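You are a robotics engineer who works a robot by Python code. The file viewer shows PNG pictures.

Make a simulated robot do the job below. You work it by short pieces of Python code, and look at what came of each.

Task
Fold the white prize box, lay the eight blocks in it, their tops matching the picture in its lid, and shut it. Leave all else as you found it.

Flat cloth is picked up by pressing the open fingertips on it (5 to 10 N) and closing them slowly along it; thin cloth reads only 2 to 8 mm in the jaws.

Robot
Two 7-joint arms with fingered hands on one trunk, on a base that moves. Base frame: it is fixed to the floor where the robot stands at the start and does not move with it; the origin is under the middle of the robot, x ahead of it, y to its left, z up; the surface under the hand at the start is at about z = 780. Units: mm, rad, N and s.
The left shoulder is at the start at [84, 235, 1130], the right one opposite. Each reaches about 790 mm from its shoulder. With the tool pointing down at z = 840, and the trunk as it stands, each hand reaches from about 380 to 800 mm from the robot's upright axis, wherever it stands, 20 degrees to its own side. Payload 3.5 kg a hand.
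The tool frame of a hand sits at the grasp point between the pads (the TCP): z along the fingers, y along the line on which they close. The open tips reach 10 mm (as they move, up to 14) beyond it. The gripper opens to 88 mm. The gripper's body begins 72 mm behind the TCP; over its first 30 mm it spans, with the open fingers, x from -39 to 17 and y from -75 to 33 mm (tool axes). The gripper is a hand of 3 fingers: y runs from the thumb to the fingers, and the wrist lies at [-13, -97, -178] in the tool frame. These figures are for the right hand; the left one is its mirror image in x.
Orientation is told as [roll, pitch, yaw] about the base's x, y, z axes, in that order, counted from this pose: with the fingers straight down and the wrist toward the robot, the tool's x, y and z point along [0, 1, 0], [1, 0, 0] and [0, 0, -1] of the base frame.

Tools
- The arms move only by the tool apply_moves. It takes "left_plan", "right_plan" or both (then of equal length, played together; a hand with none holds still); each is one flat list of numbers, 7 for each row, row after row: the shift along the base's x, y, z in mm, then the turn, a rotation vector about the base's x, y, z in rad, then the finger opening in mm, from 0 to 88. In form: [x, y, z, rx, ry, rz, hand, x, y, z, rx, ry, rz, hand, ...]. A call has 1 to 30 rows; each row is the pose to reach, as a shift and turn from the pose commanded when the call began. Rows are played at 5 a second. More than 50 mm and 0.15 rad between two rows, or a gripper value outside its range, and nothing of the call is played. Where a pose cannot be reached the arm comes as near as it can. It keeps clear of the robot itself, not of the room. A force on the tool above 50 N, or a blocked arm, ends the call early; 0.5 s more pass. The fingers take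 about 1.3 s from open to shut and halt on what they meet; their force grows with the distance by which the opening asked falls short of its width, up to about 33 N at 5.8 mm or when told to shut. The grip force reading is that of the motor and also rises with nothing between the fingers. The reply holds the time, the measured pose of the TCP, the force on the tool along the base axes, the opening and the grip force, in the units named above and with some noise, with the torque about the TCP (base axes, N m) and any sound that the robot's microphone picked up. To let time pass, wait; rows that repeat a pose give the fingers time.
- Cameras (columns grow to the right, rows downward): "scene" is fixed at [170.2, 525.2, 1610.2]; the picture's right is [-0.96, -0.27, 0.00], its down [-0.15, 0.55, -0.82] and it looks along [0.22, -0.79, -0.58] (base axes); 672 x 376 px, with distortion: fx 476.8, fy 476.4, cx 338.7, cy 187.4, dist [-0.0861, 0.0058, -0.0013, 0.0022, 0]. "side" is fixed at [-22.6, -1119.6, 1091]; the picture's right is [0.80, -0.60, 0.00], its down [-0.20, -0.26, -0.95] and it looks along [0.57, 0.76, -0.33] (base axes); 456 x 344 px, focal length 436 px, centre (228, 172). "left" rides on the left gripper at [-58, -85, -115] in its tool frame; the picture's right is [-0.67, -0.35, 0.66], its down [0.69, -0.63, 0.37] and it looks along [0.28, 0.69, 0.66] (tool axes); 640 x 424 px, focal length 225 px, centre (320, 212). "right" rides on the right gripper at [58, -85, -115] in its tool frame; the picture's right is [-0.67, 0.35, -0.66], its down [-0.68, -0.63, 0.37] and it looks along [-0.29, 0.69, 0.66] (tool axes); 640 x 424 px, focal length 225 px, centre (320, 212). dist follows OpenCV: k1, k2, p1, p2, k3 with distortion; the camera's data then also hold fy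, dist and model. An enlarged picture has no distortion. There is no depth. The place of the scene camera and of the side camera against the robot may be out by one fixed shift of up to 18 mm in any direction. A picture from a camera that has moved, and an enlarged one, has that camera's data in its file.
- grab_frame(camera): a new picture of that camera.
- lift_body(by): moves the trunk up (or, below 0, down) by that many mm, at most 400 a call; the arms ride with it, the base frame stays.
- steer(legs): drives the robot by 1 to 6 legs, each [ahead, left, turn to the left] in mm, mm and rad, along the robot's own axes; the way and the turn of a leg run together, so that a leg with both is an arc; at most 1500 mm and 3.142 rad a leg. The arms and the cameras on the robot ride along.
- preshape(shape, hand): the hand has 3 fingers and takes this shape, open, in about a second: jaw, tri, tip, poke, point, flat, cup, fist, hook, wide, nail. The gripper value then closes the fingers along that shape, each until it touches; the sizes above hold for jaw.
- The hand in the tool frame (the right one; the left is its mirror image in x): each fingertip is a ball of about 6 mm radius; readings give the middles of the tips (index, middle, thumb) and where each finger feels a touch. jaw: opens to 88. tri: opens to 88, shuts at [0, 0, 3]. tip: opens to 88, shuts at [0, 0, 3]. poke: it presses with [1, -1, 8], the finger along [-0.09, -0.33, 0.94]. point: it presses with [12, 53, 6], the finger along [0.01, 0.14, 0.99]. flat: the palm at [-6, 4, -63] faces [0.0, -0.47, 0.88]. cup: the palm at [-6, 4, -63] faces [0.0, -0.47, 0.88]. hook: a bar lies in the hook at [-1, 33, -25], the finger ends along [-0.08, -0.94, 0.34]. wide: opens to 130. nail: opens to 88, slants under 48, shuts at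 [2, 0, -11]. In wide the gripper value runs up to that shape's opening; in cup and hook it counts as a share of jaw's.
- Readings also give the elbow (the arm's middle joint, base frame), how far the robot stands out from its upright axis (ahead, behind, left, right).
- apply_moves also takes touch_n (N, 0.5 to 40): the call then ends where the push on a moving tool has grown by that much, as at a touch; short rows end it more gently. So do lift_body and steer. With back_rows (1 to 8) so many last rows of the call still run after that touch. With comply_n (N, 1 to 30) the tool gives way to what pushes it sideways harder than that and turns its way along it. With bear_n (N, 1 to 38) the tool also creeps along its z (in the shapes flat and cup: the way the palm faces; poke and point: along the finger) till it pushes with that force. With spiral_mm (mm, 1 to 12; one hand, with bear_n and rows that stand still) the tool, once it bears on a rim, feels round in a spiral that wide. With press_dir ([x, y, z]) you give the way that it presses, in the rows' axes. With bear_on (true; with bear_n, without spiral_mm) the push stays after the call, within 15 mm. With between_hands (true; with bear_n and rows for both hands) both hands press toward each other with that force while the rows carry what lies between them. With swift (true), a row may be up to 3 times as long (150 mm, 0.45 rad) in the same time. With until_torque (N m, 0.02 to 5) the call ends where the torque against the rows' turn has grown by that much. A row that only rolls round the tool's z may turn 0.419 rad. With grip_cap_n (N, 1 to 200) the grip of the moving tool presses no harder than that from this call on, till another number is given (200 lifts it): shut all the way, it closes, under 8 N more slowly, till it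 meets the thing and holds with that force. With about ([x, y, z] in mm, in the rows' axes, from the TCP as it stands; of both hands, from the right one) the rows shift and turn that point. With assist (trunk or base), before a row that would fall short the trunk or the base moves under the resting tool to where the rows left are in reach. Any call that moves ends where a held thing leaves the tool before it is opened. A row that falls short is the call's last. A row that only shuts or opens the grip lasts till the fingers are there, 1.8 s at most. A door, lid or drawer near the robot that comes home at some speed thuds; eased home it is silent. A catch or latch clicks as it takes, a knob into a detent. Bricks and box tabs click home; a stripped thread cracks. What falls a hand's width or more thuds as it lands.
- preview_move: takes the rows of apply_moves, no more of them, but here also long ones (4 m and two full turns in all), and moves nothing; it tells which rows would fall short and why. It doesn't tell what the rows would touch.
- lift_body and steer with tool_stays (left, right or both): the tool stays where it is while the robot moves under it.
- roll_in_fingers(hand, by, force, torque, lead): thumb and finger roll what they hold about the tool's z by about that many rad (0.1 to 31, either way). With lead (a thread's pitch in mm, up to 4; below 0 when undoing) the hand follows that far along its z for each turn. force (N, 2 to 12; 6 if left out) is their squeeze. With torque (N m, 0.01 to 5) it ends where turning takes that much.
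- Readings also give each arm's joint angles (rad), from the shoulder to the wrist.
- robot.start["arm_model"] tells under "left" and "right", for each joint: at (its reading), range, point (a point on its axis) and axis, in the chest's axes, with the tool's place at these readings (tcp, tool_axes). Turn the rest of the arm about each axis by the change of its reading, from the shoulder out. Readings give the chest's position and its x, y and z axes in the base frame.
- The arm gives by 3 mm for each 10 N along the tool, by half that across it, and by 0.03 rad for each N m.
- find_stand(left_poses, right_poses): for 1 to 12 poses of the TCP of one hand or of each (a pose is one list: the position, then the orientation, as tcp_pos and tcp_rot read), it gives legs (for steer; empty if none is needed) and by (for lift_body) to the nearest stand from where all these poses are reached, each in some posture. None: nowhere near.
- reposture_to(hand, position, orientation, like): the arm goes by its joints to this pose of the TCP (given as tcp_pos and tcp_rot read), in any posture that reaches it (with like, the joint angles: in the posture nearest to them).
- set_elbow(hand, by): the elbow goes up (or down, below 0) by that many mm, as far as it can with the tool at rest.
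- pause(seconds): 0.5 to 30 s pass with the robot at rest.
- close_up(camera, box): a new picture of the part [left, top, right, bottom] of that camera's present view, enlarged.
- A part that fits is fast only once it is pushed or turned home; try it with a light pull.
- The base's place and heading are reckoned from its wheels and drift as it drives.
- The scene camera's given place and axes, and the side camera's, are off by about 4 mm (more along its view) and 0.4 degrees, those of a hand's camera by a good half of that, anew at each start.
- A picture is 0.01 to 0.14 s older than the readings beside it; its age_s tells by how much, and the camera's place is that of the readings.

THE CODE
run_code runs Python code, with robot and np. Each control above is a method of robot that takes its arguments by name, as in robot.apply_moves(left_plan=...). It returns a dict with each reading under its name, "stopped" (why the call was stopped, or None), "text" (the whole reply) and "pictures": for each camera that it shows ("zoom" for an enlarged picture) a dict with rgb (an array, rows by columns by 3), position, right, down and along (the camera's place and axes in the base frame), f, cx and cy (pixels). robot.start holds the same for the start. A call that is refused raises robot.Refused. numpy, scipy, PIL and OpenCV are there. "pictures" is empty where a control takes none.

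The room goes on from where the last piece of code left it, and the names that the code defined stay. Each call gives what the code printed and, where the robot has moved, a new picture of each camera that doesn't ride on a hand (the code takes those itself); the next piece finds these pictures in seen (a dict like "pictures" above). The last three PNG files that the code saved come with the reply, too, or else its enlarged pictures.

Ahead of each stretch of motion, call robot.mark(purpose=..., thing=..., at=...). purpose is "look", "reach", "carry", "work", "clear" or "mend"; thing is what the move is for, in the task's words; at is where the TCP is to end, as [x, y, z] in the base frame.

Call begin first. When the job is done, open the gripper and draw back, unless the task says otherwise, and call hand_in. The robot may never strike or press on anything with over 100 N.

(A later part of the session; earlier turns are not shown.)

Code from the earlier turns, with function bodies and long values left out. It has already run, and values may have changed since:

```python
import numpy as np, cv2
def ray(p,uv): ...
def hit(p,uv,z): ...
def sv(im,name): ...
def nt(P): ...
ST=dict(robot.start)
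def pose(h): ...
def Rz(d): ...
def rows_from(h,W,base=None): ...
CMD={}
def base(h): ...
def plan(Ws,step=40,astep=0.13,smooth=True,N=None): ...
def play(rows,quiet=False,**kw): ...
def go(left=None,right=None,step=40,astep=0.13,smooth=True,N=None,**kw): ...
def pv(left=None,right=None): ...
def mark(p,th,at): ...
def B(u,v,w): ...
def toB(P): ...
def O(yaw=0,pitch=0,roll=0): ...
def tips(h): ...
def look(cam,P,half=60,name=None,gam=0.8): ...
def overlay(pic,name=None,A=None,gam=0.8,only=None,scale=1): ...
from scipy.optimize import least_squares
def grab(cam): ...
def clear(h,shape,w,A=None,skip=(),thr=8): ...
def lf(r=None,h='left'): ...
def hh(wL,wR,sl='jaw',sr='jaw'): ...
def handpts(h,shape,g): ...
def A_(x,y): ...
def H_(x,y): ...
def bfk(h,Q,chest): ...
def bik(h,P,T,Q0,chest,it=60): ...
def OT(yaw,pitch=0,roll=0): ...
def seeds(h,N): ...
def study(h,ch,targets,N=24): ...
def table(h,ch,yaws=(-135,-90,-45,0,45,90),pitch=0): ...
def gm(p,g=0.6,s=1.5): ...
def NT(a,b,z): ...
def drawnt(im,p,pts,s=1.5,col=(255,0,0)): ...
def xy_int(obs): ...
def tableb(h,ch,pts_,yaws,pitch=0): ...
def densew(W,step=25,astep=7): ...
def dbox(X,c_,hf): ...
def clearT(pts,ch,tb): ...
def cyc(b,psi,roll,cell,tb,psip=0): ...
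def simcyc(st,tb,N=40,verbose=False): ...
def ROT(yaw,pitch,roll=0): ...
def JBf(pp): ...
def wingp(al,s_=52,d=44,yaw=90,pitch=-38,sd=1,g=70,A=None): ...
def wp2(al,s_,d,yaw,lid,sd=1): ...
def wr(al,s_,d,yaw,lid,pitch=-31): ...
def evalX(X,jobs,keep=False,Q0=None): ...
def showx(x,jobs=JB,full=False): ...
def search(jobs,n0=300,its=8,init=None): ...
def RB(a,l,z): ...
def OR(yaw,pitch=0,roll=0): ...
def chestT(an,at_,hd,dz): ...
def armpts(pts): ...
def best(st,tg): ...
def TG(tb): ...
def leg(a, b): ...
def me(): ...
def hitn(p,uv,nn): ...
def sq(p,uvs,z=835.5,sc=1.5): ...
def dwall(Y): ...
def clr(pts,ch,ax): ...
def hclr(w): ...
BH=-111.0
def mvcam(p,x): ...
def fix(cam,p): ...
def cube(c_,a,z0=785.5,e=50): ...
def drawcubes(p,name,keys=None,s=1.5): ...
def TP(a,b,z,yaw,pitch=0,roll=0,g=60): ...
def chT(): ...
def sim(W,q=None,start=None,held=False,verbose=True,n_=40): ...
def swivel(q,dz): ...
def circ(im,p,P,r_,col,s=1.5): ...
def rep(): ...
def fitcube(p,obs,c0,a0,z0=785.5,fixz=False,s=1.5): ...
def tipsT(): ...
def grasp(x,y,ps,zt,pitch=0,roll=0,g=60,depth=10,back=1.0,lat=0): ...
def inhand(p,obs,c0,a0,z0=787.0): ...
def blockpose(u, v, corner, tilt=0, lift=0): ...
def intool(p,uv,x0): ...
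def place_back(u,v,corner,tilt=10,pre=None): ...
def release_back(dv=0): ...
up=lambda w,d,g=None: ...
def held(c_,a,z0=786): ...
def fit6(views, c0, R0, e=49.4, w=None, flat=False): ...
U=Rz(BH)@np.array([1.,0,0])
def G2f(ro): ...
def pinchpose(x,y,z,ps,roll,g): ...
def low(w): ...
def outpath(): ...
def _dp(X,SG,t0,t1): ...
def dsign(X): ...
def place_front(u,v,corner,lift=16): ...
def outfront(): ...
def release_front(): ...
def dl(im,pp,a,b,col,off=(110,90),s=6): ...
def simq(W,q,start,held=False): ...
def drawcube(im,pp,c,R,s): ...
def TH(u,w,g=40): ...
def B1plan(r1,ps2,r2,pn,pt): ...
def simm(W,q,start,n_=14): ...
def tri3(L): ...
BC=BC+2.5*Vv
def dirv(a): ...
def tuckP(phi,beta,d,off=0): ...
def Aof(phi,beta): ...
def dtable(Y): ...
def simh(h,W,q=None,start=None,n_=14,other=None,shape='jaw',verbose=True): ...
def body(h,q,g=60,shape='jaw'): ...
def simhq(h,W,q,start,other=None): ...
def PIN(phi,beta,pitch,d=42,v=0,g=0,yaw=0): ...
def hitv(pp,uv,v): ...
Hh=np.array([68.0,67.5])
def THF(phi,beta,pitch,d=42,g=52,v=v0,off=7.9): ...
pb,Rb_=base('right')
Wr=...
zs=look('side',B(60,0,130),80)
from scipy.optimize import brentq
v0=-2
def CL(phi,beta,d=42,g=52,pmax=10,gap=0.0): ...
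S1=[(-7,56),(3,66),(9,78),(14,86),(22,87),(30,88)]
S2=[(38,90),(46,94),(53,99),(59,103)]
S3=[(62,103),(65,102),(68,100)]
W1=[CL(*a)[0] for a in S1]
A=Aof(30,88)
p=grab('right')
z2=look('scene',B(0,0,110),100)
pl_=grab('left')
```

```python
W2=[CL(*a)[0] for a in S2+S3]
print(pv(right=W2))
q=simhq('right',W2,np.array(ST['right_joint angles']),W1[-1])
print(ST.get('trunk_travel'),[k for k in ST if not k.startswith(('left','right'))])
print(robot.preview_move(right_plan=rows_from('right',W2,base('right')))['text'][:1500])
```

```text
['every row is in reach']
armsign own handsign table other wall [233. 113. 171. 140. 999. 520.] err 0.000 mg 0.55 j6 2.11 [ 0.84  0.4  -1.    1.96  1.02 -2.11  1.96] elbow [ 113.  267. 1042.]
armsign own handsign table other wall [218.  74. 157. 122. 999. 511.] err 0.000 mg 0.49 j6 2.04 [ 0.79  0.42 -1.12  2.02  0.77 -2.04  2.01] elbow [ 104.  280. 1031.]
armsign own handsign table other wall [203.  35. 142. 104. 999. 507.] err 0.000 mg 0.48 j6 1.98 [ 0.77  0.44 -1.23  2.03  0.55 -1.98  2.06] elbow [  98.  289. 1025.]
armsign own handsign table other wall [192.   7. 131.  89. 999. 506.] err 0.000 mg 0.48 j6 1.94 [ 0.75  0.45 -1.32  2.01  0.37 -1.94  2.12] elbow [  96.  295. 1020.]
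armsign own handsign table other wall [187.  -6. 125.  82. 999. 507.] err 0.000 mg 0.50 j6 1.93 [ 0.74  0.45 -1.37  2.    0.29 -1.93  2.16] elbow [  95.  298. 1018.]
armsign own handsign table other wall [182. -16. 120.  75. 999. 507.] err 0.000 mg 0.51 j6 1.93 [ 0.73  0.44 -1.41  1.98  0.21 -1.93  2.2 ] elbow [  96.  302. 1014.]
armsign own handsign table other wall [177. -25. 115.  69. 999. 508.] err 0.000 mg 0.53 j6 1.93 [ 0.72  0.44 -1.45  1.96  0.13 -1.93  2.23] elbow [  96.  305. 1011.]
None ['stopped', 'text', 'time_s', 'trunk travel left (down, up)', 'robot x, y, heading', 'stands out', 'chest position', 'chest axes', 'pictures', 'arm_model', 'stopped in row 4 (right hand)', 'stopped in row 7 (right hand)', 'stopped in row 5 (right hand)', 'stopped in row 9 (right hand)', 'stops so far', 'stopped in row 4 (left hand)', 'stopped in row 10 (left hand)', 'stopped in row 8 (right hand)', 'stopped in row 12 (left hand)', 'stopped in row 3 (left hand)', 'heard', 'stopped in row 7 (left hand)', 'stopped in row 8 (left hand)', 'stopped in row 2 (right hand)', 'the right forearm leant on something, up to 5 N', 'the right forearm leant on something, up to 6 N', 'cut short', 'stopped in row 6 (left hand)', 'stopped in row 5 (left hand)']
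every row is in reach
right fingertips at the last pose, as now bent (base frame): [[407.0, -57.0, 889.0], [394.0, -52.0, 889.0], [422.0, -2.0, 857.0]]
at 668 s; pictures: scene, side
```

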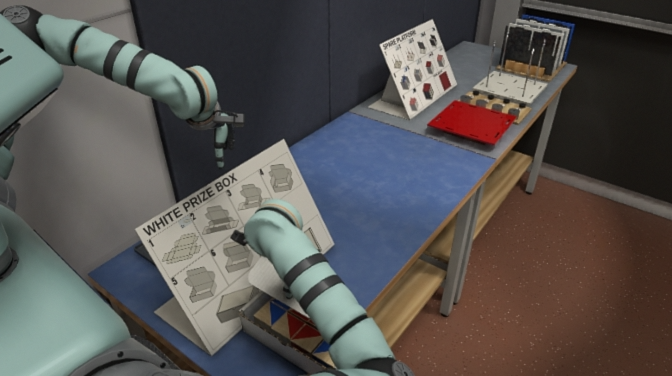

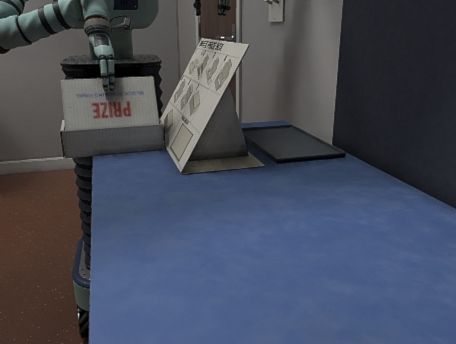

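```python
def planeuw(pp,uv):
    # the ray projected along v: a line in the (u,w) plane
    o,d=ray(pp,np.array(uv,float));o=Rz(-BH)@(o-BC);d=Rz(-BH)@d;d=d[[0,2]]/np.linalg.norm(d[[0,2]]);return o[[0,2]],d
def lineres(pp,uv,q):
    o,d=planeuw(pp,uv);e=q-o;return e[0]*d[1]-e[1]*d[0]
def fitlid(obs,x0):
    f=lambda x:[lineres(pp,uv,tuckP(x[0],x[1],dd,oo)) for pp,uv,dd,oo in obs]
    s=least_squares(f,x0);print('phi,beta',s.x.round(1),'res',s.fun.round(1),'tip',tuckP(*s.x,62.5).round(1));return s.x
obs=[(p,np.array(uv)/1.6,62.5,1.4) for uv in((215,357),(400,492),(560,612))]+[(p,np.array(uv)/1.6,0,1.4) for uv in((380,241),(480,333))]
x=fitlid(obs,[32,80]);T=tips('right')[2][[0,2]];C=tuckP(x[0],x[1],0);print('thumb d,off',(T-C)@dirv(x[0]+x[1]),(T-C)@dirv(x[0]+x[1]-90),'finger off',(tips('right')[0][[0,2]]-Hh)@dirv(x[0]-90))
sv(gm(p,0.7,1.6),'r.png')
print('front top',[toB(hit(p,np.array(uv)/1.6,780+68.5)) for uv in((115,372),(300,500),(490,624))])
```

```text
phi,beta [31.1 87.9] res [-0.2  0.3 -0.1 -0.9  0.8] tip [-53.  147.2]
thumb d,off 38.80007379470092 12.433481853298693 finger off 10.016204026436634
front top [array([-70.3, 117.2,  68.5]), array([-71.8,  21.4,  68.5]), array([ -70.8, -116.3,   68.5])]
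at 668 s; pictures: r.png
```

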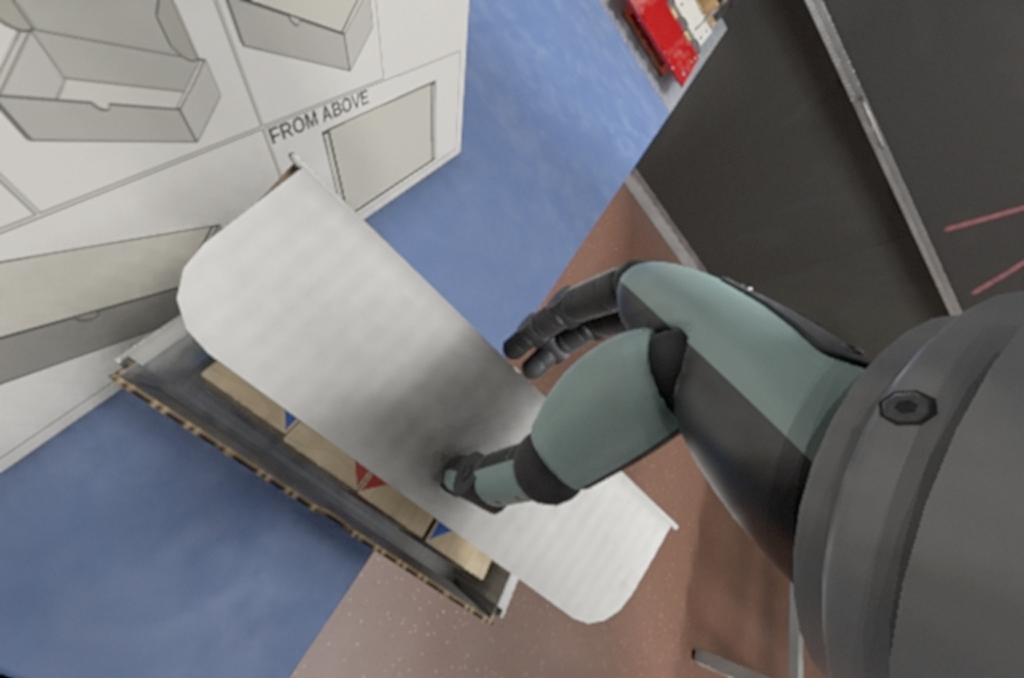

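```python
S2=[(38,93),(45,98),(52,103),(57.5,107)]
W2=[CL(f,b,41)[0] for f,b in S2]
r=go(right=W2,step=8,astep=0.08,touch_n=10)
print(toB(pose('right')[0]),toB(W2[-1][0]),tips('right'),lf(h='right'),np.round(ST['right_joint angles'],2))
p=grab('right');sv(gm(p,0.7,1.6),'r.png');z2=look('scene',B(-30,60,80),60,'box.png');zs=look('side',B(20,0,70),70,'side.png')
```

```text
t 670.6 stopped: None
  right [407.6, -36.5, 892.5] [0.0, -0.31, -1.934] F [1.0, 2.4, 2.9] w 51.3 gf 0.2
  | right_touch: [-, -, [-0.1, -28.9, 5.0]]
  | right joints allow a turn about the tool's z of: [0.873, -3.142]
  | stops so far: 1, the hardest at 51 N
[-32.   -2.9 112.5] [-29.3  -2.  111.5] [[ -1.3   2.2 119.7]
 [ -0.9 -11.3 119.9]
 [-62.7  -2.8 101. ]] (array([-2.6,  0.1,  2.9]), array([-0.  ,  0.09, -0.03])) [ 0.74  0.44 -1.26  2.01  0.45 -1.95  2.07]
at 671 s; pictures: scene, side, r.png, box.png, side.png
```

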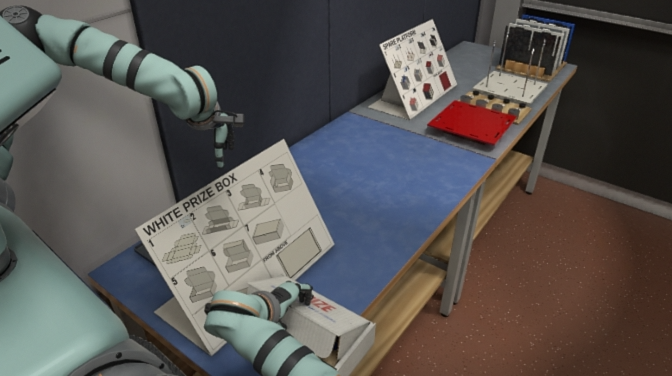

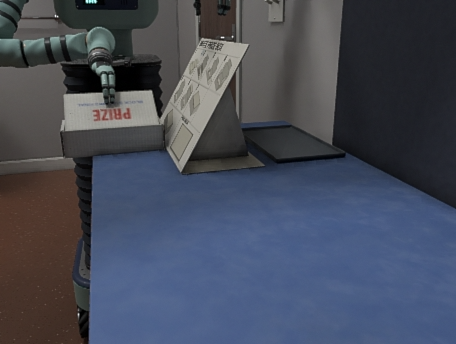

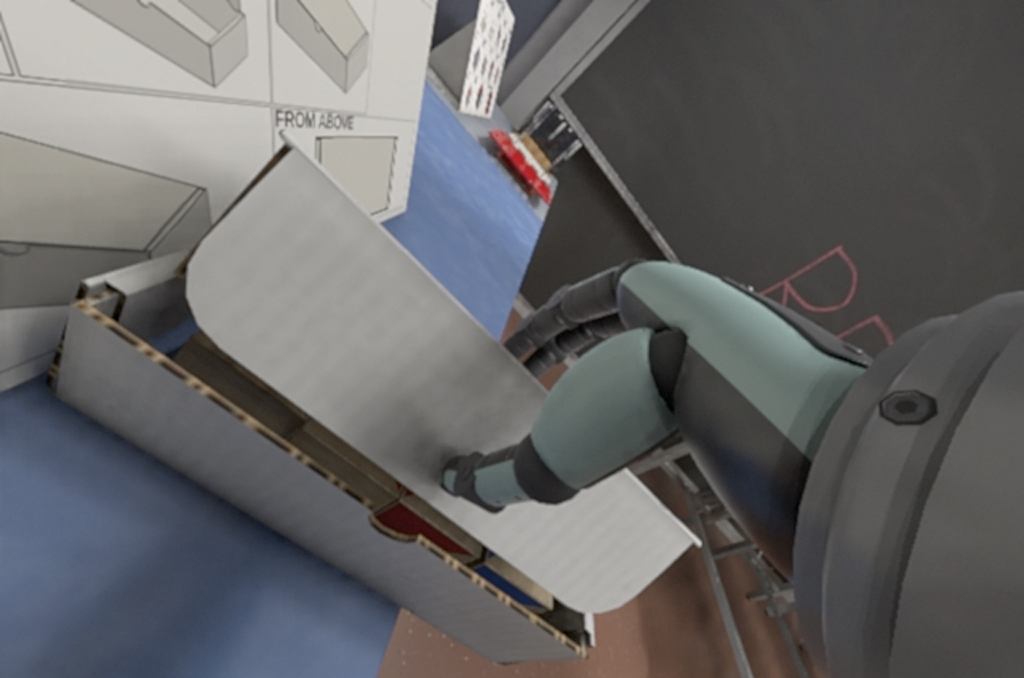

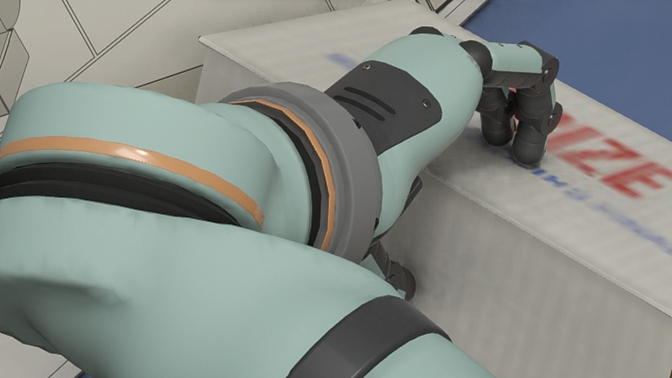

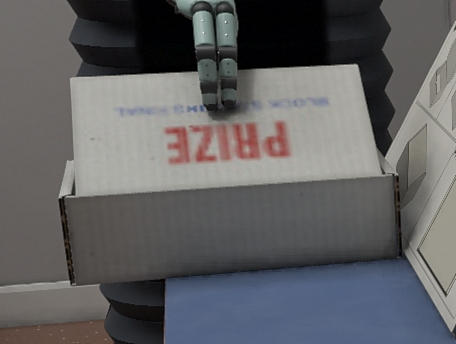

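```python
T=tips('right')[2][[0,2]]
obs=[(p,np.array(uv)/1.6,62.5,1.4) for uv in((225,352),(390,475),(560,600))]+[(p,np.array(uv)/1.6,0,1.4) for uv in((380,224),(480,322))]
f=lambda x:[lineres(pp,uv,tuckP(x[0],x[1],dd,oo)) for pp,uv,dd,oo in obs]+[(T-tuckP(x[0],x[1],0))@dirv(x[0]+x[1]-90)-7.9]
s=least_squares(f,[58,100]);x=s.x;print(x.round(1),s.fun.round(1),'tip outer',tuckP(*x,62.5,1.4).round(1),'d',(T-tuckP(*x,0))@dirv(x.sum()))
print('front top',[toB(hit(p,np.array(uv)/1.6,780+68.5)) for uv in((80,303),(250,420),(480,583),(580,652))])
print('block front top edge',[toB(hit(p,np.array(uv)/1.6,780+54.5)) for uv in((195,335),(305,420),(402,497),(483,562),(550,611))])
z2=look('scene',B(-40,-90,80),40,'box.png')
```

```text
[ 58.  100.4] [-0.7 -0.4  0.6 -0.1  0.5 -0.5] tip outer [-65.3  78. ] d 40.18940529737081
front top [array([-74. , 113.6,  68.5]), array([-73.2,  60.4,  68.5]), array([-73.3, -46.1,  68.5]), array([ -72.6, -112. ,   68.5])]
block front top edge [array([-50.9,  95.7,  54.5]), array([-51.9,  47. ,  54.5]), array([-53.7,  -5.2,  54.5]), array([-55.7, -56.8,  54.5]), array([ -55.7, -106.3,   54.5])]
at 671 s; pictures: box.png
```

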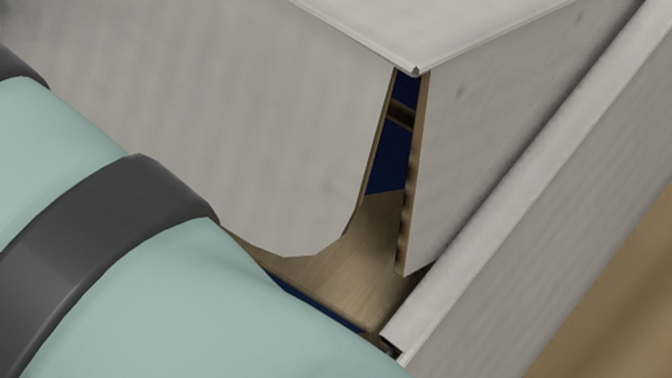

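```python
def FG(phi,pitch,rad=86,g=52,off=7.9):
    q=Hh+rad*dirv(phi)+off*dirv(phi-90);R=O(0,pitch);return (B(q[0],v0,q[1])-R@np.array([0,g/2+6,3.0]),R,g)
W3=[CL(f,b,41)[0] for f,b in[(61,107),(64.5,106),(68,104)]]+[FG(71.5,-19),FG(75,-8)]
print(pv(right=W3))
mark('work','lid',FG(90,6)[0])
r=go(right=W3,step=6,astep=0.08,touch_n=7)
print(toB(pose('right')[0]),toB(W3[-1][0]),tips('right'),lf(h='right'),np.round(ST['right_joint angles'],2))
p=grab('right');sv(gm(p,0.7,1.6),'r.png');z2=look('scene',B(-20,0,70),75,'box.png');zs=look('side',B(20,0,70),70,'side.png')
```

```text
['every row is in reach']
t 672.9 stopped: None
  right [412.7, -23.5, 879.0] [0.002, -0.145, -1.935] F [-1.2, -2.8, 4.4] w 53.1 gf 0.0
  | right_touch: [[6.2, 30.2, 7.6], [-8.9, 34.8, 9.8], -]
  | right joints allow a turn about the tool's z of: [0.873, -1.571]
  | stops so far: 1, the hardest at 51 N
[-46.   -2.8  99. ] [-45.1  -2.   95.9] [[-14.6   3.5 100.8]
 [-12.1 -12.5 100.8]
 [-78.2  -2.7  92.7]] (array([ 3. , -0.1,  4.4]), array([-0.05, -0.17,  0.01])) [ 0.73  0.42 -1.2   2.    0.63 -1.97  2.02]
at 673 s; pictures: scene, side, r.png, box.png, side.png
```

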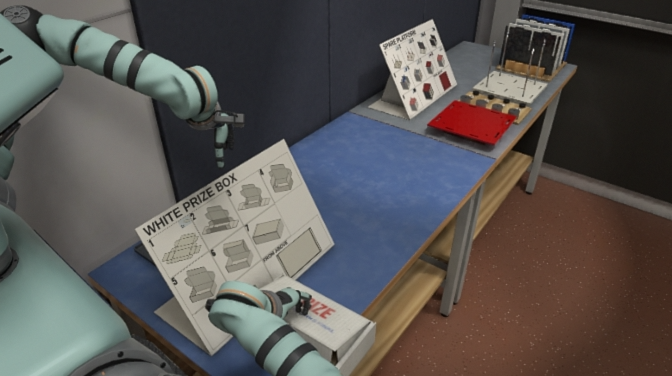

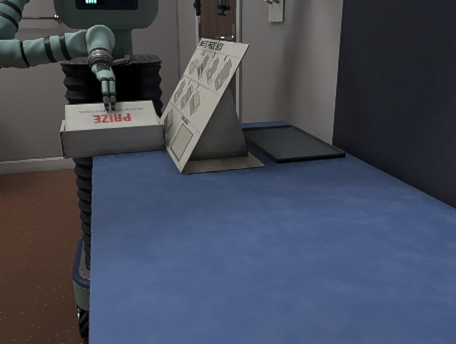

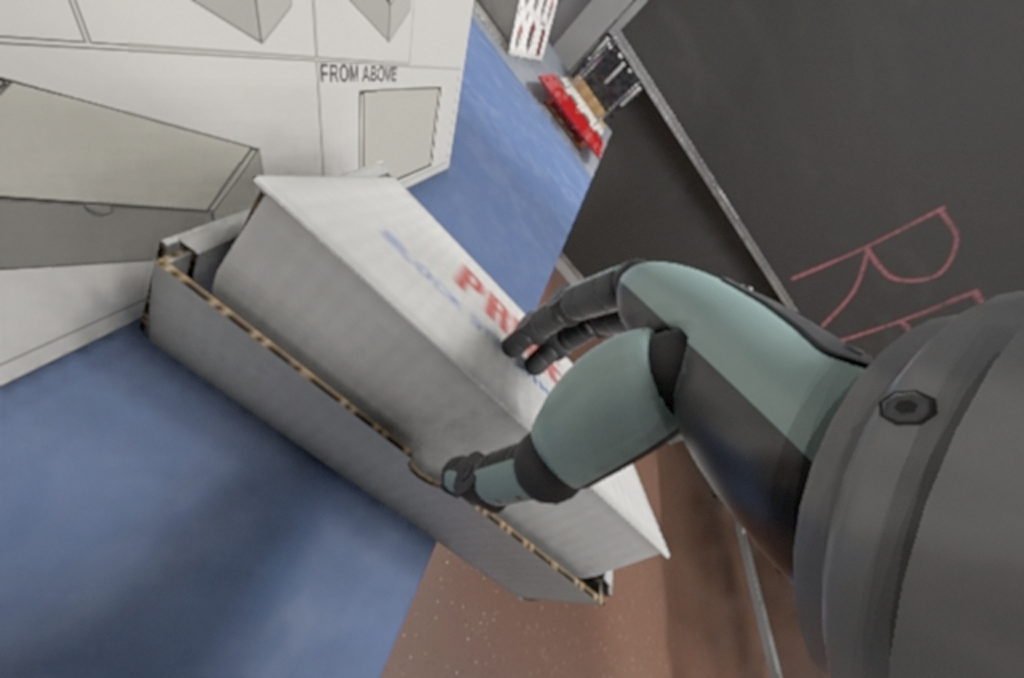

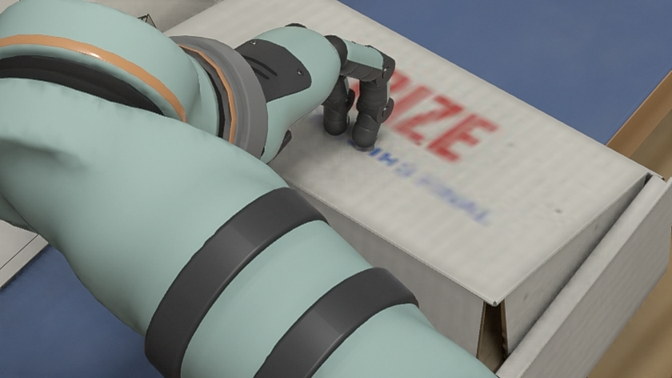

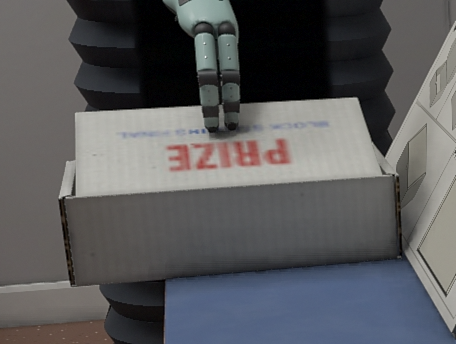

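```python
W4=[FG(79,-2,84.5),FG(84,3,84),FG(88,6,84),FG(91,7,84),FG(93,7,84)]
r=go(right=W4,step=4,astep=0.06,touch_n=8)
print(toB(pose('right')[0]),toB(W4[-1][0]),tips('right'),lf(h='right'),np.round(ST['right_joint angles'],2))
p=grab('right');sv(gm(p,0.7,1.6),'r.png');z2=look('scene',B(-20,0,70),75,'box.png');zs=look('side',B(20,0,70),70,'side.png')
```

```text
t 674.8 stopped: None
  right [414.7, -22.4, 859.6] [0.001, 0.119, -1.934] F [0.5, -0.4, 2.4] w 51.2 gf 0.0
  | right_touch: [[8.1, 35.2, 8.8], [-5.8, 29.8, 10.2], -]
  | right joints allow a turn about the tool's z of: [0.873, -5.411]
  | stops so far: 1, the hardest at 51 N
[-47.7  -1.3  79.6] [-47.7  -2.   77.9] [[-16.    3.5  72.6]
 [-18.8 -10.   73.6]
 [-80.5  -1.2  81.9]] (array([0.2, 0.6, 2.4]), array([ 0.01, -0.06, -0.02])) [ 0.75  0.39 -1.1   1.88  0.92 -1.96  1.92]
at 675 s; pictures: scene, side, r.png, box.png, side.png
```

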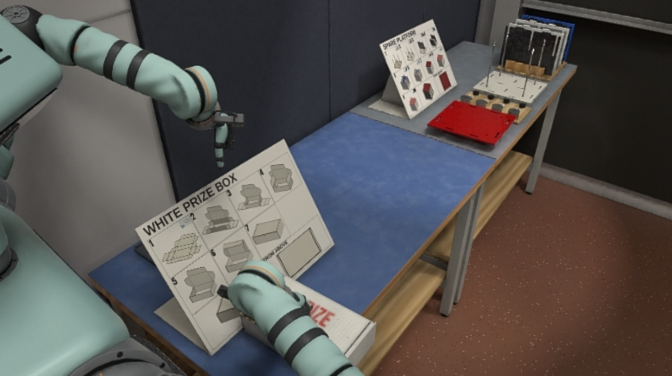

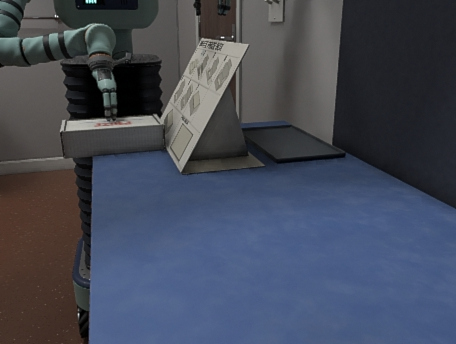

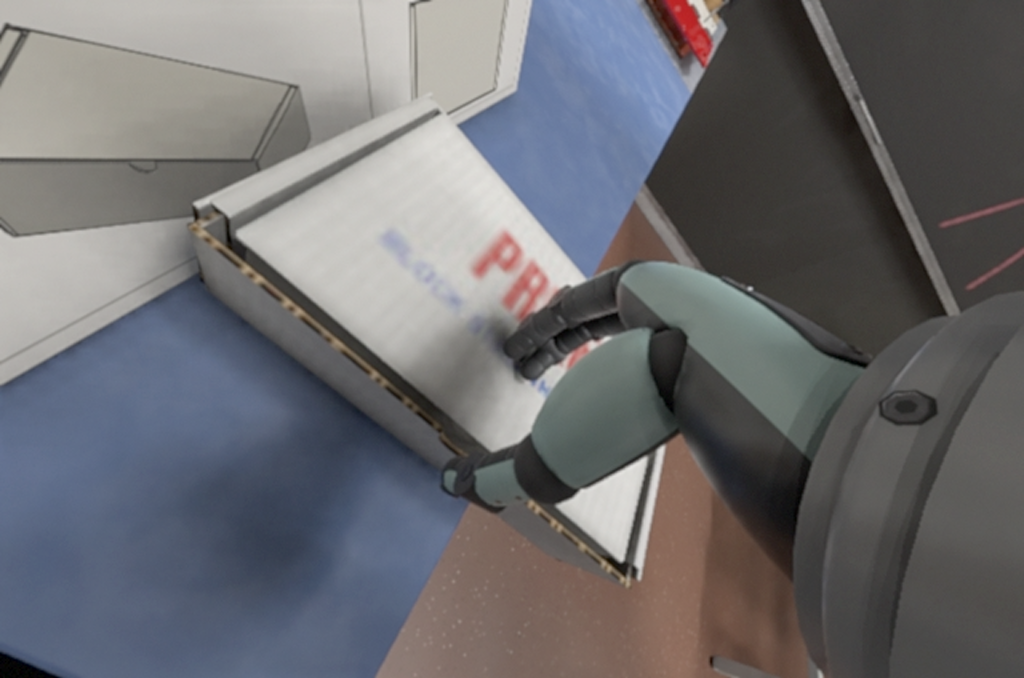

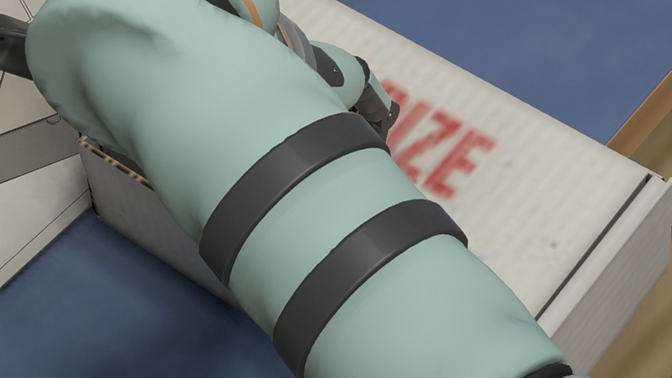

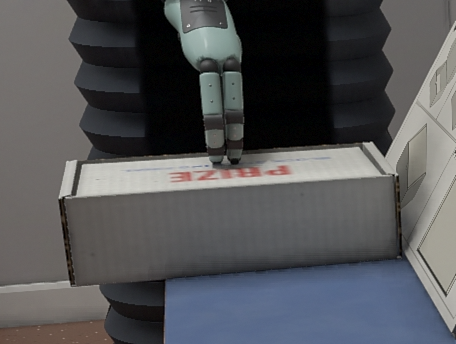

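```python
pb,Rb_=base('right')
r=play({'right':[(pb-[0,0,d],Rb_,52) for d in(1.5,3,4.5,6)]},touch_n=4)
print(tips('right'),lf(h='right'))
pl,Rl=pose('right');CMD.pop('right',None)
mark('clear','lid',pl+[0,0,45])
r=go(right=[(pl+[0,0,10],Rl,52),(pl+[0,0,45]-8*U,O(0,3),52)],step=9)
p=grab('right');sv(gm(p,0.7,1.6),'r.png');z2=look('scene',B(-20,0,70),75,'box.png');zs=look('side',B(20,0,70),70,'side.png')
```

```text
t 676.0 stopped: stopped in row 4 (right hand): the force on the tool changed by as much as was asked; the commanded pose now lies on the row's line, as far along as the tool got
  right [414.9, -23.2, 858.7] [0.001, 0.118, -1.934] F [0.1, -0.3, 2.3] w 52.8 gf 0.1
  | right_touch: [[8.3, 34.0, 10.1], -, -]
  | right joints allow a turn about the tool's z of: [0.873, -5.411]
  | stops so far: 1, the hardest at 51 N
  | stopped in row 4 (right hand): the force on the tool changed by as much as was asked; the commanded pose now lies on the row's line, as far along as the tool got
[[-16.6   3.4  71.8]
 [-15.5  -9.7  71.7]
 [-79.8  -0.8  81. ]] (array([0.2, 0.2, 2.3]), array([ 0.01, -0.07,  0.  ]))
t 677.7 stopped: None
  right [416.6, -14.4, 903.1] [-0.001, 0.054, -1.939] F [-0.5, -0.5, -0.6] w 51.8 gf 0.0
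  | right joints allow a turn about the tool's z of: [0.524, -5.585]
  | stops so far: 1, the hardest at 51 N
at 678 s; pictures: scene, side, r.png, box.png, side.png
```

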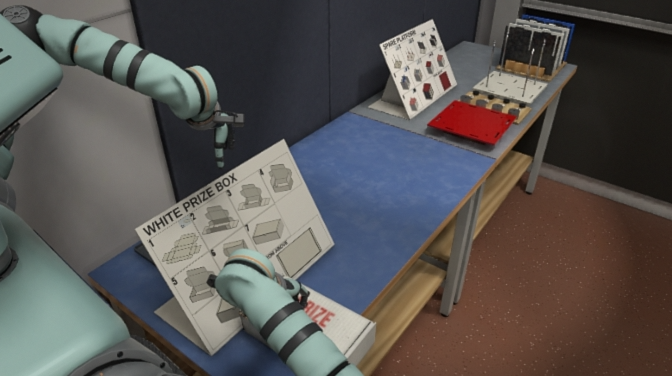

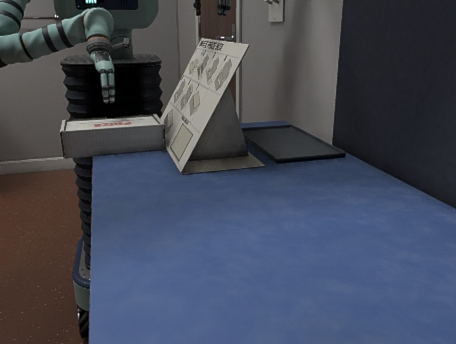

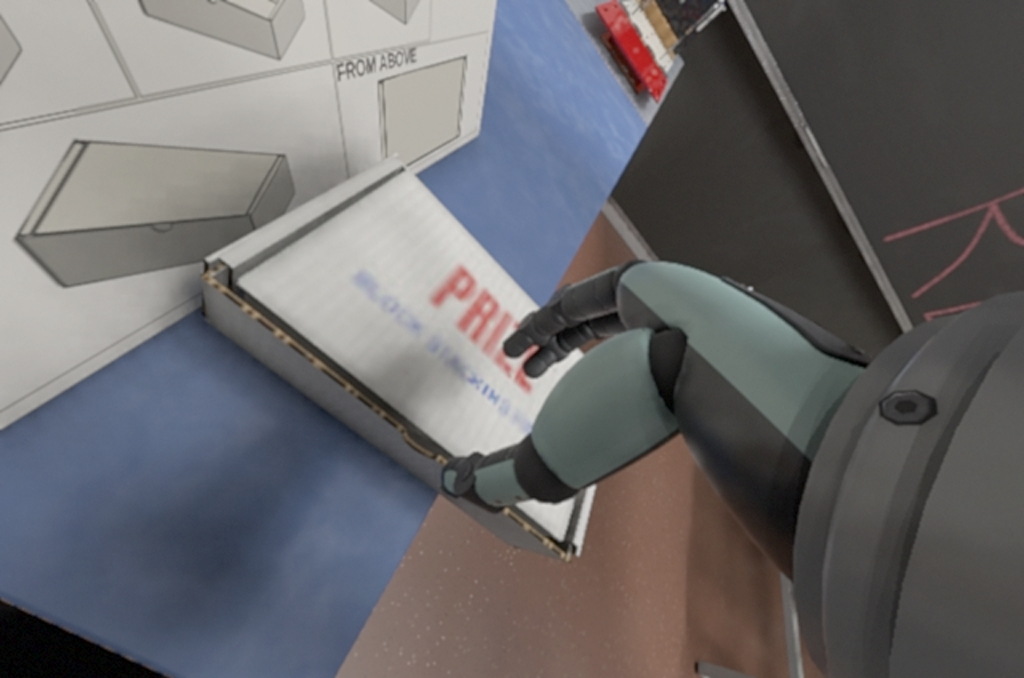

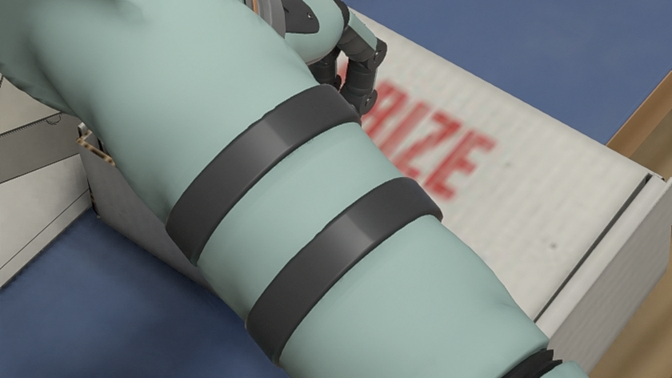

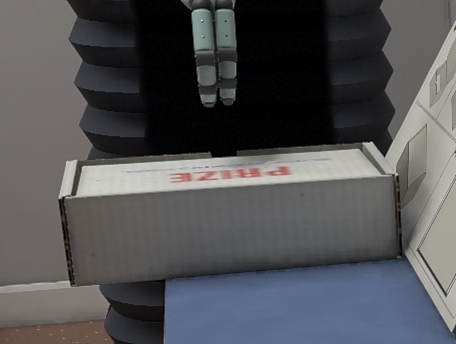

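```python
print('sign foot',[nt(hit(p,np.array(uv)/1.6,781)) for uv in((0,430),(195,312),(420,168),(478,133))])
print('table edge',[nt(hit(p,np.array(uv)/1.6,781)) for uv in((338,675),(435,497),(540,305),(605,200))])
print('box bottom FL',nt(hit(p,np.array((205,317))/1.6,781)),'front bottom',nt(hit(p,np.array((430,490))/1.6,781)))
print('box top',[nt(hit(p,np.array(uv)/1.6,849)) for uv in((203,262),(395,153),(583,552),(568,560),(205,275))])
print(nt(BC))
def BP(th,cn,ct): return NT(cn,ct,780),Rz(BH+th)
def holdL(th,cn,ct,dl_,a=22,uu=67.0,w=57,pitch=22,g=56,roll=0):
    c,Rb=BP(th,cn,ct);R=Rz(th+dl_)@O(0,pitch,roll)
    # the finger that leads touches the back face
    F=np.array([[-5,g/2+6,3.],[9,g/2+6,3.]])@R.T;un=Rb[:,0];m=F.mean(0);lead=(m-F)@un
    return (c+Rb@np.array([uu+6+lead.max(),a,w])-m,R,g)
def holdR(th,cn,ct,dr,a=22,uu=-69.0,w=55,pitch=-24,g=56,roll=0):
    c,Rb=BP(th,cn,ct);R=Rz(th+dr)@O(0,pitch,roll)
    return (c+Rb@np.array([uu-6,-a,w])-R@np.array([0,-g/2-6,2.6]),R,g)
PATH=[(0,396,80),(3,385,80),(15,377,79),(30,375,77),(45,381,75),(60,394,73),(75,412,71),(90,432,70)]
def boxclr(h,w,th,cn,ct):
    c,Rb=BP(th,cn,ct);hp,hr,hn=handpts(h,'jaw',w[2]);Q=(hp@w[1].T+w[0]-c)@Rb;d=dbox(Q,np.array([-1,0,35]),np.array([68,123,35]))-hr
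    o={}
    for k_,v_ in zip(hn,d): o[k_]=min(o.get(k_,99),round(float(v_)))
    return {k_:v_ for k_,v_ in o.items() if v_<6}
for dl0,dl1,dr0,dr1 in((-10,-30,25,-20),):
    LW=[holdL(*a,dl0+(dl1-dl0)*a[0]/90) for a in PATH];RW=[holdR(*a,dr0+(dr1-dr0)*a[0]/90) for a in PATH]
    up0L=up(LW[0],70);qL=simh('left',[TP(540,-20,1050,-80,10),up0L,LW[0]]);qR=simh('right',[RW[0]])
    for i in range(len(PATH)):
        if i: qL=simh('left',[LW[i]],qL,LW[i-1],5,verbose=False);qR=simh('right',[RW[i]],qR,RW[i-1],5,verbose=False)
        print(PATH[i],boxclr('left',LW[i],*PATH[i]),boxclr('right',RW[i],*PATH[i]))
        simh('left',[LW[i]],qL,LW[i],1,other=body('right',qR,56));simh('right',[RW[i]],qR,RW[i],1)
```

```text
sign foot [array([522.8, 223.5, 781. ]), array([521.3, 145. , 781. ]), array([522.9, -77.7, 781. ]), array([ 521.8, -199.7,  781. ])]
table edge [array([344.3, 241.4, 781. ]), array([344.9, 146.6, 781. ]), array([346.1, -71.4, 781. ]), array([ 335.8, -373.6,  781. ])]
box bottom FL [516.5 144.  781. ] front bottom [350.7 145.  781. ]
box top [array([515.7, 148.5, 849. ]), array([518.1,  14.9, 849. ]), array([270.5, 140.5, 849. ]), array([280.9, 150.1, 849. ]), array([511.2, 152. , 849. ])]
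[396.5  80.  780. ]
armsign own handsign table other wall [ 84. 139.  53.  49. 999. 105.] err 0.000 mg 0.50 j6 1.11 [ 1.47  0.44 -1.77  1.35  1.58 -1.11  1.55] elbow [ 666.  157. 1197.]
armsign own handsign table other wall [220.  22. 136.  48. 999. 511.] err 0.000 mg 0.44 j6 1.21 [ 0.74  0.68 -1.44  2.02 -0.01 -1.21  1.8 ] elbow [  32.  311. 1045.]
(0, 396, 80) {'ix0': 0, 'md0': 2} {'th0': 0}
armsign own handsign table other wall [ 84. 139. 107.  49.  28. 217.] err 0.000 mg 0.80 j6 1.11 [ 1.47  0.44 -1.77  1.35  1.58 -1.11  1.55] elbow [ 666.  157. 1197.]
armsign own handsign table other wall [233.  24. 136.  48. 999. 586.] err 0.000 mg 0.50 j6 1.21 [ 0.74  0.68 -1.44  2.02 -0.01 -1.21  1.8 ] elbow [  32.  311. 1045.]
(3, 385, 80) {'ix0': 0, 'md0': 3} {'th0': 0}
armsign own handsign table other wall [ 88. 137. 113.  49.  28. 218.] err 0.000 mg 0.80 j6 1.12 [ 1.48  0.41 -1.77  1.33  1.59 -1.12  1.61] elbow [ 657.  157. 1197.]
armsign own handsign table other wall [248.  35. 148.  48. 999. 604.] err 0.000 mg 0.48 j6 1.15 [ 0.75  0.74 -1.46  2.03 -0.04 -1.15  1.8 ] elbow [  18.  313. 1056.]
(15, 377, 79) {'ix0': 0, 'md0': 3} {'th0': 0}
armsign own handsign table other wall [ 92. 136. 107.  49.  33. 218.] err 0.000 mg 0.77 j6 1.16 [ 1.5   0.41 -1.79  1.36  1.59 -1.16  1.82] elbow [ 656.  157. 1201.]
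armsign own handsign table other wall [276.  66. 163.  48. 999. 640.] err 0.000 mg 0.49 j6 0.93 [ 0.8   0.84 -1.5   2.02 -0.11 -0.93  1.78] elbow [  -4.  309. 1083.]
(30, 375, 77) {'ix0': 0, 'md0': 4} {'th0': 0}
armsign own handsign table other wall [ 95. 138.  95.  49.  40. 218.] err 0.000 mg 0.74 j6 1.21 [ 1.52  0.43 -1.83  1.42  1.6  -1.21  2.09] elbow [ 659.  156. 1208.]
armsign own handsign table other wall [303. 104. 174.  52. 999. 674.] err 0.000 mg 0.55 j6 0.67 [ 0.87  0.91 -1.53  1.97 -0.21 -0.67  1.74] elbow [ -17.  304. 1107.]
(45, 381, 75) {'ix0': 0, 'md0': 5} {'th0': 0}
armsign own handsign table other wall [ 97. 140.  79.  49.  49. 218.] err 0.000 mg 0.65 j6 1.25 [ 1.54  0.45 -1.86  1.5   1.62 -1.25  2.35] elbow [ 665.  155. 1216.]
armsign own handsign table other wall [318. 140. 174.  55. 999. 688.] err 0.000 mg 0.64 j6 0.41 [ 0.93  0.93 -1.55  1.87 -0.31 -0.41  1.71] elbow [ -17.  295. 1121.]
(60, 394, 73) {'ix0': 0} {'th0': 0}
armsign own handsign table other wall [ 95. 143.  61.  49.  49. 215.] err 0.000 mg 0.40 j6 1.28 [ 1.56  0.49 -1.9   1.58  1.64 -1.28  2.6 ] elbow [ 673.  155. 1224.]
armsign own handsign table other wall [321. 172. 165.  52. 999. 688.] err 0.000 mg 0.77 j6 0.17 [ 0.97  0.89 -1.54  1.74 -0.41 -0.17  1.66] elbow [  -6.  282. 1125.]
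(75, 412, 71) {'ix0': 0} {'th0': 0}
armsign own handsign table other wall [ 93. 145.  42.  49.  50. 212.] err 0.000 mg 0.16 j6 1.30 [ 1.57  0.52 -1.93  1.66  1.67 -1.3   2.84] elbow [ 681.  155. 1231.]
armsign own handsign table other wall [314. 177. 148.  48. 999. 688.] err 0.000 mg 0.93 j6 0.06 [ 1.02  0.81 -1.52  1.59 -0.48  0.06  1.6 ] elbow [  15.  266. 1122.]
(90, 432, 70) {'ix0': 0} {'th0': 0}
armsign own handsign table other wall [103. 142.  25.  49.  52. 217.] err 0.114 mg 0.06 j6 1.20 [ 1.67  0.5  -2.06  1.72  1.73 -1.2   2.94] elbow [ 672.  154. 1254.]
armsign own handsign table other wall [298. 166. 126.  48. 999. 688.] err 0.000 mg 1.07 j6 0.28 [ 1.06  0.7  -1.49  1.41 -0.55  0.28  1.51] elbow [  45.  248. 1117.]
at 678 s; pictures: none, as the robot has not moved
```

```python
PATH=[(0,394.5,80),(3,385,80),(15,377,79),(30,375,77),(45,381,75),(60,394,73),(75,412,71),(90,433,70)]
def evalp(dl0,dl1,dr0,dr1,rl1,rr1,pL=24,pR=-26,verbose=False):
    LW=[holdL(*a,dl0+(dl1-dl0)*a[0]/90,pitch=pL,roll=rl1*a[0]/90) for a in PATH];RW=[holdR(*a,dr0+(dr1-dr0)*a[0]/90,pitch=pR,roll=rr1*a[0]/90) for a in PATH]
    qL=simh('left',[TP(540,-20,1050,-80,10),up(LW[0],70),LW[0]],verbose=False);qR=simh('right',[RW[0]],verbose=False)
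    qL2=simh('left',LW[1:],qL,LW[0]);qR2=simh('right',RW[1:],qR,RW[0])
    print([hh(a,b)[0] for a,b in zip(LW,RW)],boxclr('left',LW[-1],*PATH[-1]),boxclr('right',RW[-1],*PATH[-1]));return LW,RW
for a in((-5,-42,20,-42,0,0),(-5,-40,20,-40,10,10),(-5,-35,20,-35,14,-10)):
    print(a);LW,RW=evalp(*a)
```

```text
(-5, -42, 20, -42, 0, 0)
armsign own handsign table other wall [ 82. 134.  24.  49. 999. 204.] err 0.000 mg 0.14 j6 1.14 [ 1.58  0.59 -1.96  1.77  1.63 -1.25  2.86] elbow [ 703.  157. 1239.]
armsign own handsign table other wall [226.  12. 136.  48. 999. 579.] err 0.000 mg 0.48 j6 0.33 [ 1.06  0.73 -1.58  1.6  -0.4  -0.33  1.86] elbow [  36.  252. 1119.]
[26, 27, 36, 50, 53, 55, 60, 66] {'ix0': 0} {'th0': 0}
(-5, -40, 20, -40, 10, 10)
armsign own handsign table other wall [ 89. 133.  27.  48. 999. 215.] err 0.000 mg 0.32 j6 1.14 [ 1.61  0.51 -1.98  1.63  1.87 -1.34  2.68] elbow [ 677.  154. 1239.]
armsign own handsign table other wall [226.  12. 135.  48. 999. 579.] err 0.000 mg 0.48 j6 0.02 [ 0.97  0.72 -1.42  1.47 -0.63  0.06  1.89] elbow [  34.  264. 1100.]
[26, 27, 36, 49, 46, 44, 46, 50] {'ix0': 0} {'th0': 0}
(-5, -35, 20, -35, 14, -10)
armsign own handsign table other wall [ 89. 132.  27.  47. 999. 218.] err 0.000 mg 0.34 j6 1.14 [ 1.61  0.47 -1.98  1.54  2.   -1.39  2.66] elbow [ 665.  154. 1237.]
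armsign own handsign table other wall [226.  12. 132.  48. 999. 579.] err 0.000 mg 0.47 j6 0.43 [ 1.08  0.73 -1.63  1.64 -0.41 -0.43  1.78] elbow [  40.  248. 1123.]
[26, 27, 34, 44, 45, 39, 33, 28] {'ix0': 0} {'th0': 0}
at 678 s; pictures: none, as the robot has not moved
```

```python
def HL(a,uu,w=56): return holdL(*a,-8-32*a[0]/90,a=25,uu=uu,w=w,pitch=26,g=52,roll=10*a[0]/90)
def HR(a,uu,w=54): return holdR(*a,22-62*a[0]/90,a=25,uu=uu,w=w,pitch=-27,g=52,roll=-4*a[0]/90)
LW=[HL(a,67) for a in PATH];RW=[HR(a,-68) for a in PATH]
print([hh(a,b) for a,b in zip(LW,RW)]);print([(boxclr('left',l,*a),boxclr('right',r_,*a)) for l,r_,a in zip(LW,RW,PATH)])
AL=[TP(545,-10,1050,-78,8,0,56),HL(PATH[0],82,130),HL(PATH[0],75,80),HL(PATH[0],75)]
AR=[HR(PATH[0],-84,90),HR(PATH[0],-78)]
qL=simh('left',AL,n_=25);qR=simh('right',AR);simh('left',LW,qL,AL[-1],25);simh('right',RW,qR,AR[-1],25)
rl=plan({'left':AL},32)['left'];rr=plan({'right':AR},12,0.1)['right'];N=max(len(rl),len(rr));print(len(rl),len(rr))
rl=plan({'left':AL},32,N=N+2)['left'];rr=rr+[rr[-1]]*(N+2-len(rr))
print([hh(a,b)[0] for a,b in zip(rl,rr)],[boxclr('left',w,*PATH[0]) for w in rl[-4:]],[boxclr('right',w,*PATH[0]) for w in rr[:9]])
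args={h+'_plan':rows_from(h,W,base(h)) for h,W in(('left',[AL[0],AL[1],AL[3]]+LW),('right',[AR[0],AR[1],AR[1]]+RW))}
print(robot.preview_move(**args)['text'][:400])
```

```text
[(38, 'th0', 'ix0'), (39, 'th0', 'ix0'), (46, 'th0', 'ix0'), (56, 'cam', 'ix2'), (51, 'cam', 'ix2'), (47, 'cam', 'ix2'), (45, 'cam', 'palm'), (44, 'cam', 'palm')]
[({'ix0': 0, 'md0': 2}, {'th0': -1}), ({'ix0': 0, 'md0': 2}, {'th0': -1}), ({'ix0': 0, 'md0': 3}, {'th0': -1}), ({'ix0': 0, 'md0': 5}, {'th0': -1}), ({'ix0': 0}, {'th0': -1}), ({'ix0': 0}, {'th0': -1}), ({'ix0': 0}, {'th0': -1}), ({'ix0': 0}, {'th0': -1})]
armsign own handsign table other wall [ 85. 135.  51.  48. 999. 105.] err 0.000 mg 0.50 j6 1.15 [ 1.46  0.4  -1.74  1.21  1.73 -1.15  1.44] elbow [ 655.  158. 1191.]
armsign own handsign table other wall [220.   1. 145.  47. 999. 511.] err 0.000 mg 0.32 j6 1.31 [ 0.71  0.68 -1.49  2.04 -0.1  -1.31  1.93] elbow [  29.  318. 1040.]
armsign own handsign table other wall [ 85. 134.  25.  47. 999. 212.] err 0.000 mg 0.37 j6 1.15 [ 1.6   0.53 -1.98  1.63  1.88 -1.3   2.64] elbow [ 682.  154. 1240.]
armsign own handsign table other wall [231.   6. 135.  47. 999. 587.] err 0.000 mg 0.47 j6 0.38 [ 1.05  0.73 -1.6   1.61 -0.45 -0.38  1.88] elbow [  38.  252. 1117.]
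13 10
[211, 218, 205, 194, 182, 167, 151, 136, 122, 107, 88, 71, 60, 54, 53] [{}, {}, {}, {}] [{}, {}, {}, {}, {}, {}, {}, {}, {}]
every row is in reach
left fingertips at the last pose, as now bent (base frame): [[507.0, -99.0, 834.0], [520.0, -94.0, 836.0], [480.0, -40.0, 867.0]]
right fingertips at the last pose, as now bent (base frame): [[383.0, -133.0, 862.0], [371.0, -139.0, 863.0], [351.0, -84.0, 834.0]]
at 678 s; pictures: scene, side
```

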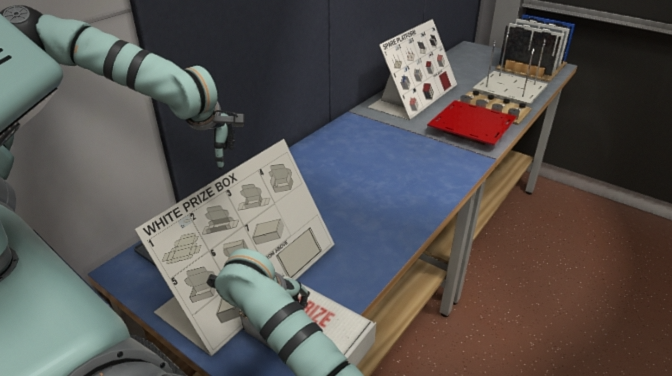

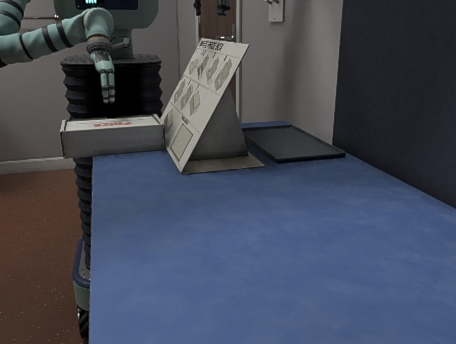

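```python
def HR(a,uu,w=54): return holdR(*a,27-67*a[0]/90,a=25,uu=uu,w=w,pitch=-27,g=52,roll=-4*a[0]/90)
AR=[HR(PATH[0],-84,90),HR(PATH[0],-79)]
rr=plan({'right':AR},12,0.1)['right'];rr=rr+[rr[-1]]*(len(rl)-len(rr))
print(len(rl),len(rr),min(hh(a,b)[0] for a,b in zip(rl,rr)))
mark('reach','box',AR[-1][0])
r=play({'left':rl,'right':rr})
print(tips('left'),tips('right'))
p=grab('right');sv(gm(p,0.7,1.4),'r.png');pl_=grab('left');sv(gm(pl_,0.7,1.4),'l.png');zs=look('side',B(20,0,70),70,'side.png')
```

```text
15 15 55
t 681.9 stopped: None
  left [403.4, -127.3, 852.7] [-0.011, 0.455, -2.082] F [0.0, -0.7, -0.7] w 52.0 gf 0.1
  right [406.2, -3.2, 850.9] [0.004, -0.465, -1.469] F [0.4, 0.3, -0.3] w 51.8 gf 0.0
  | left joints allow a turn about the tool's z of: [1.396, -1.047]
  | right joints allow a turn about the tool's z of: [1.571, -3.491]
  | stops so far: 1, the hardest at 51 N
[[81.  16.7 55.4]
 [83.2 30.4 55.5]
 [24.4 29.9 85.8]] [[-38.4   2.3  82.4]
 [-31.6 -10.5  82.4]
 [-88.2 -28.9  54.8]]
at 682 s; pictures: scene, side, r.png, l.png, side.png
```

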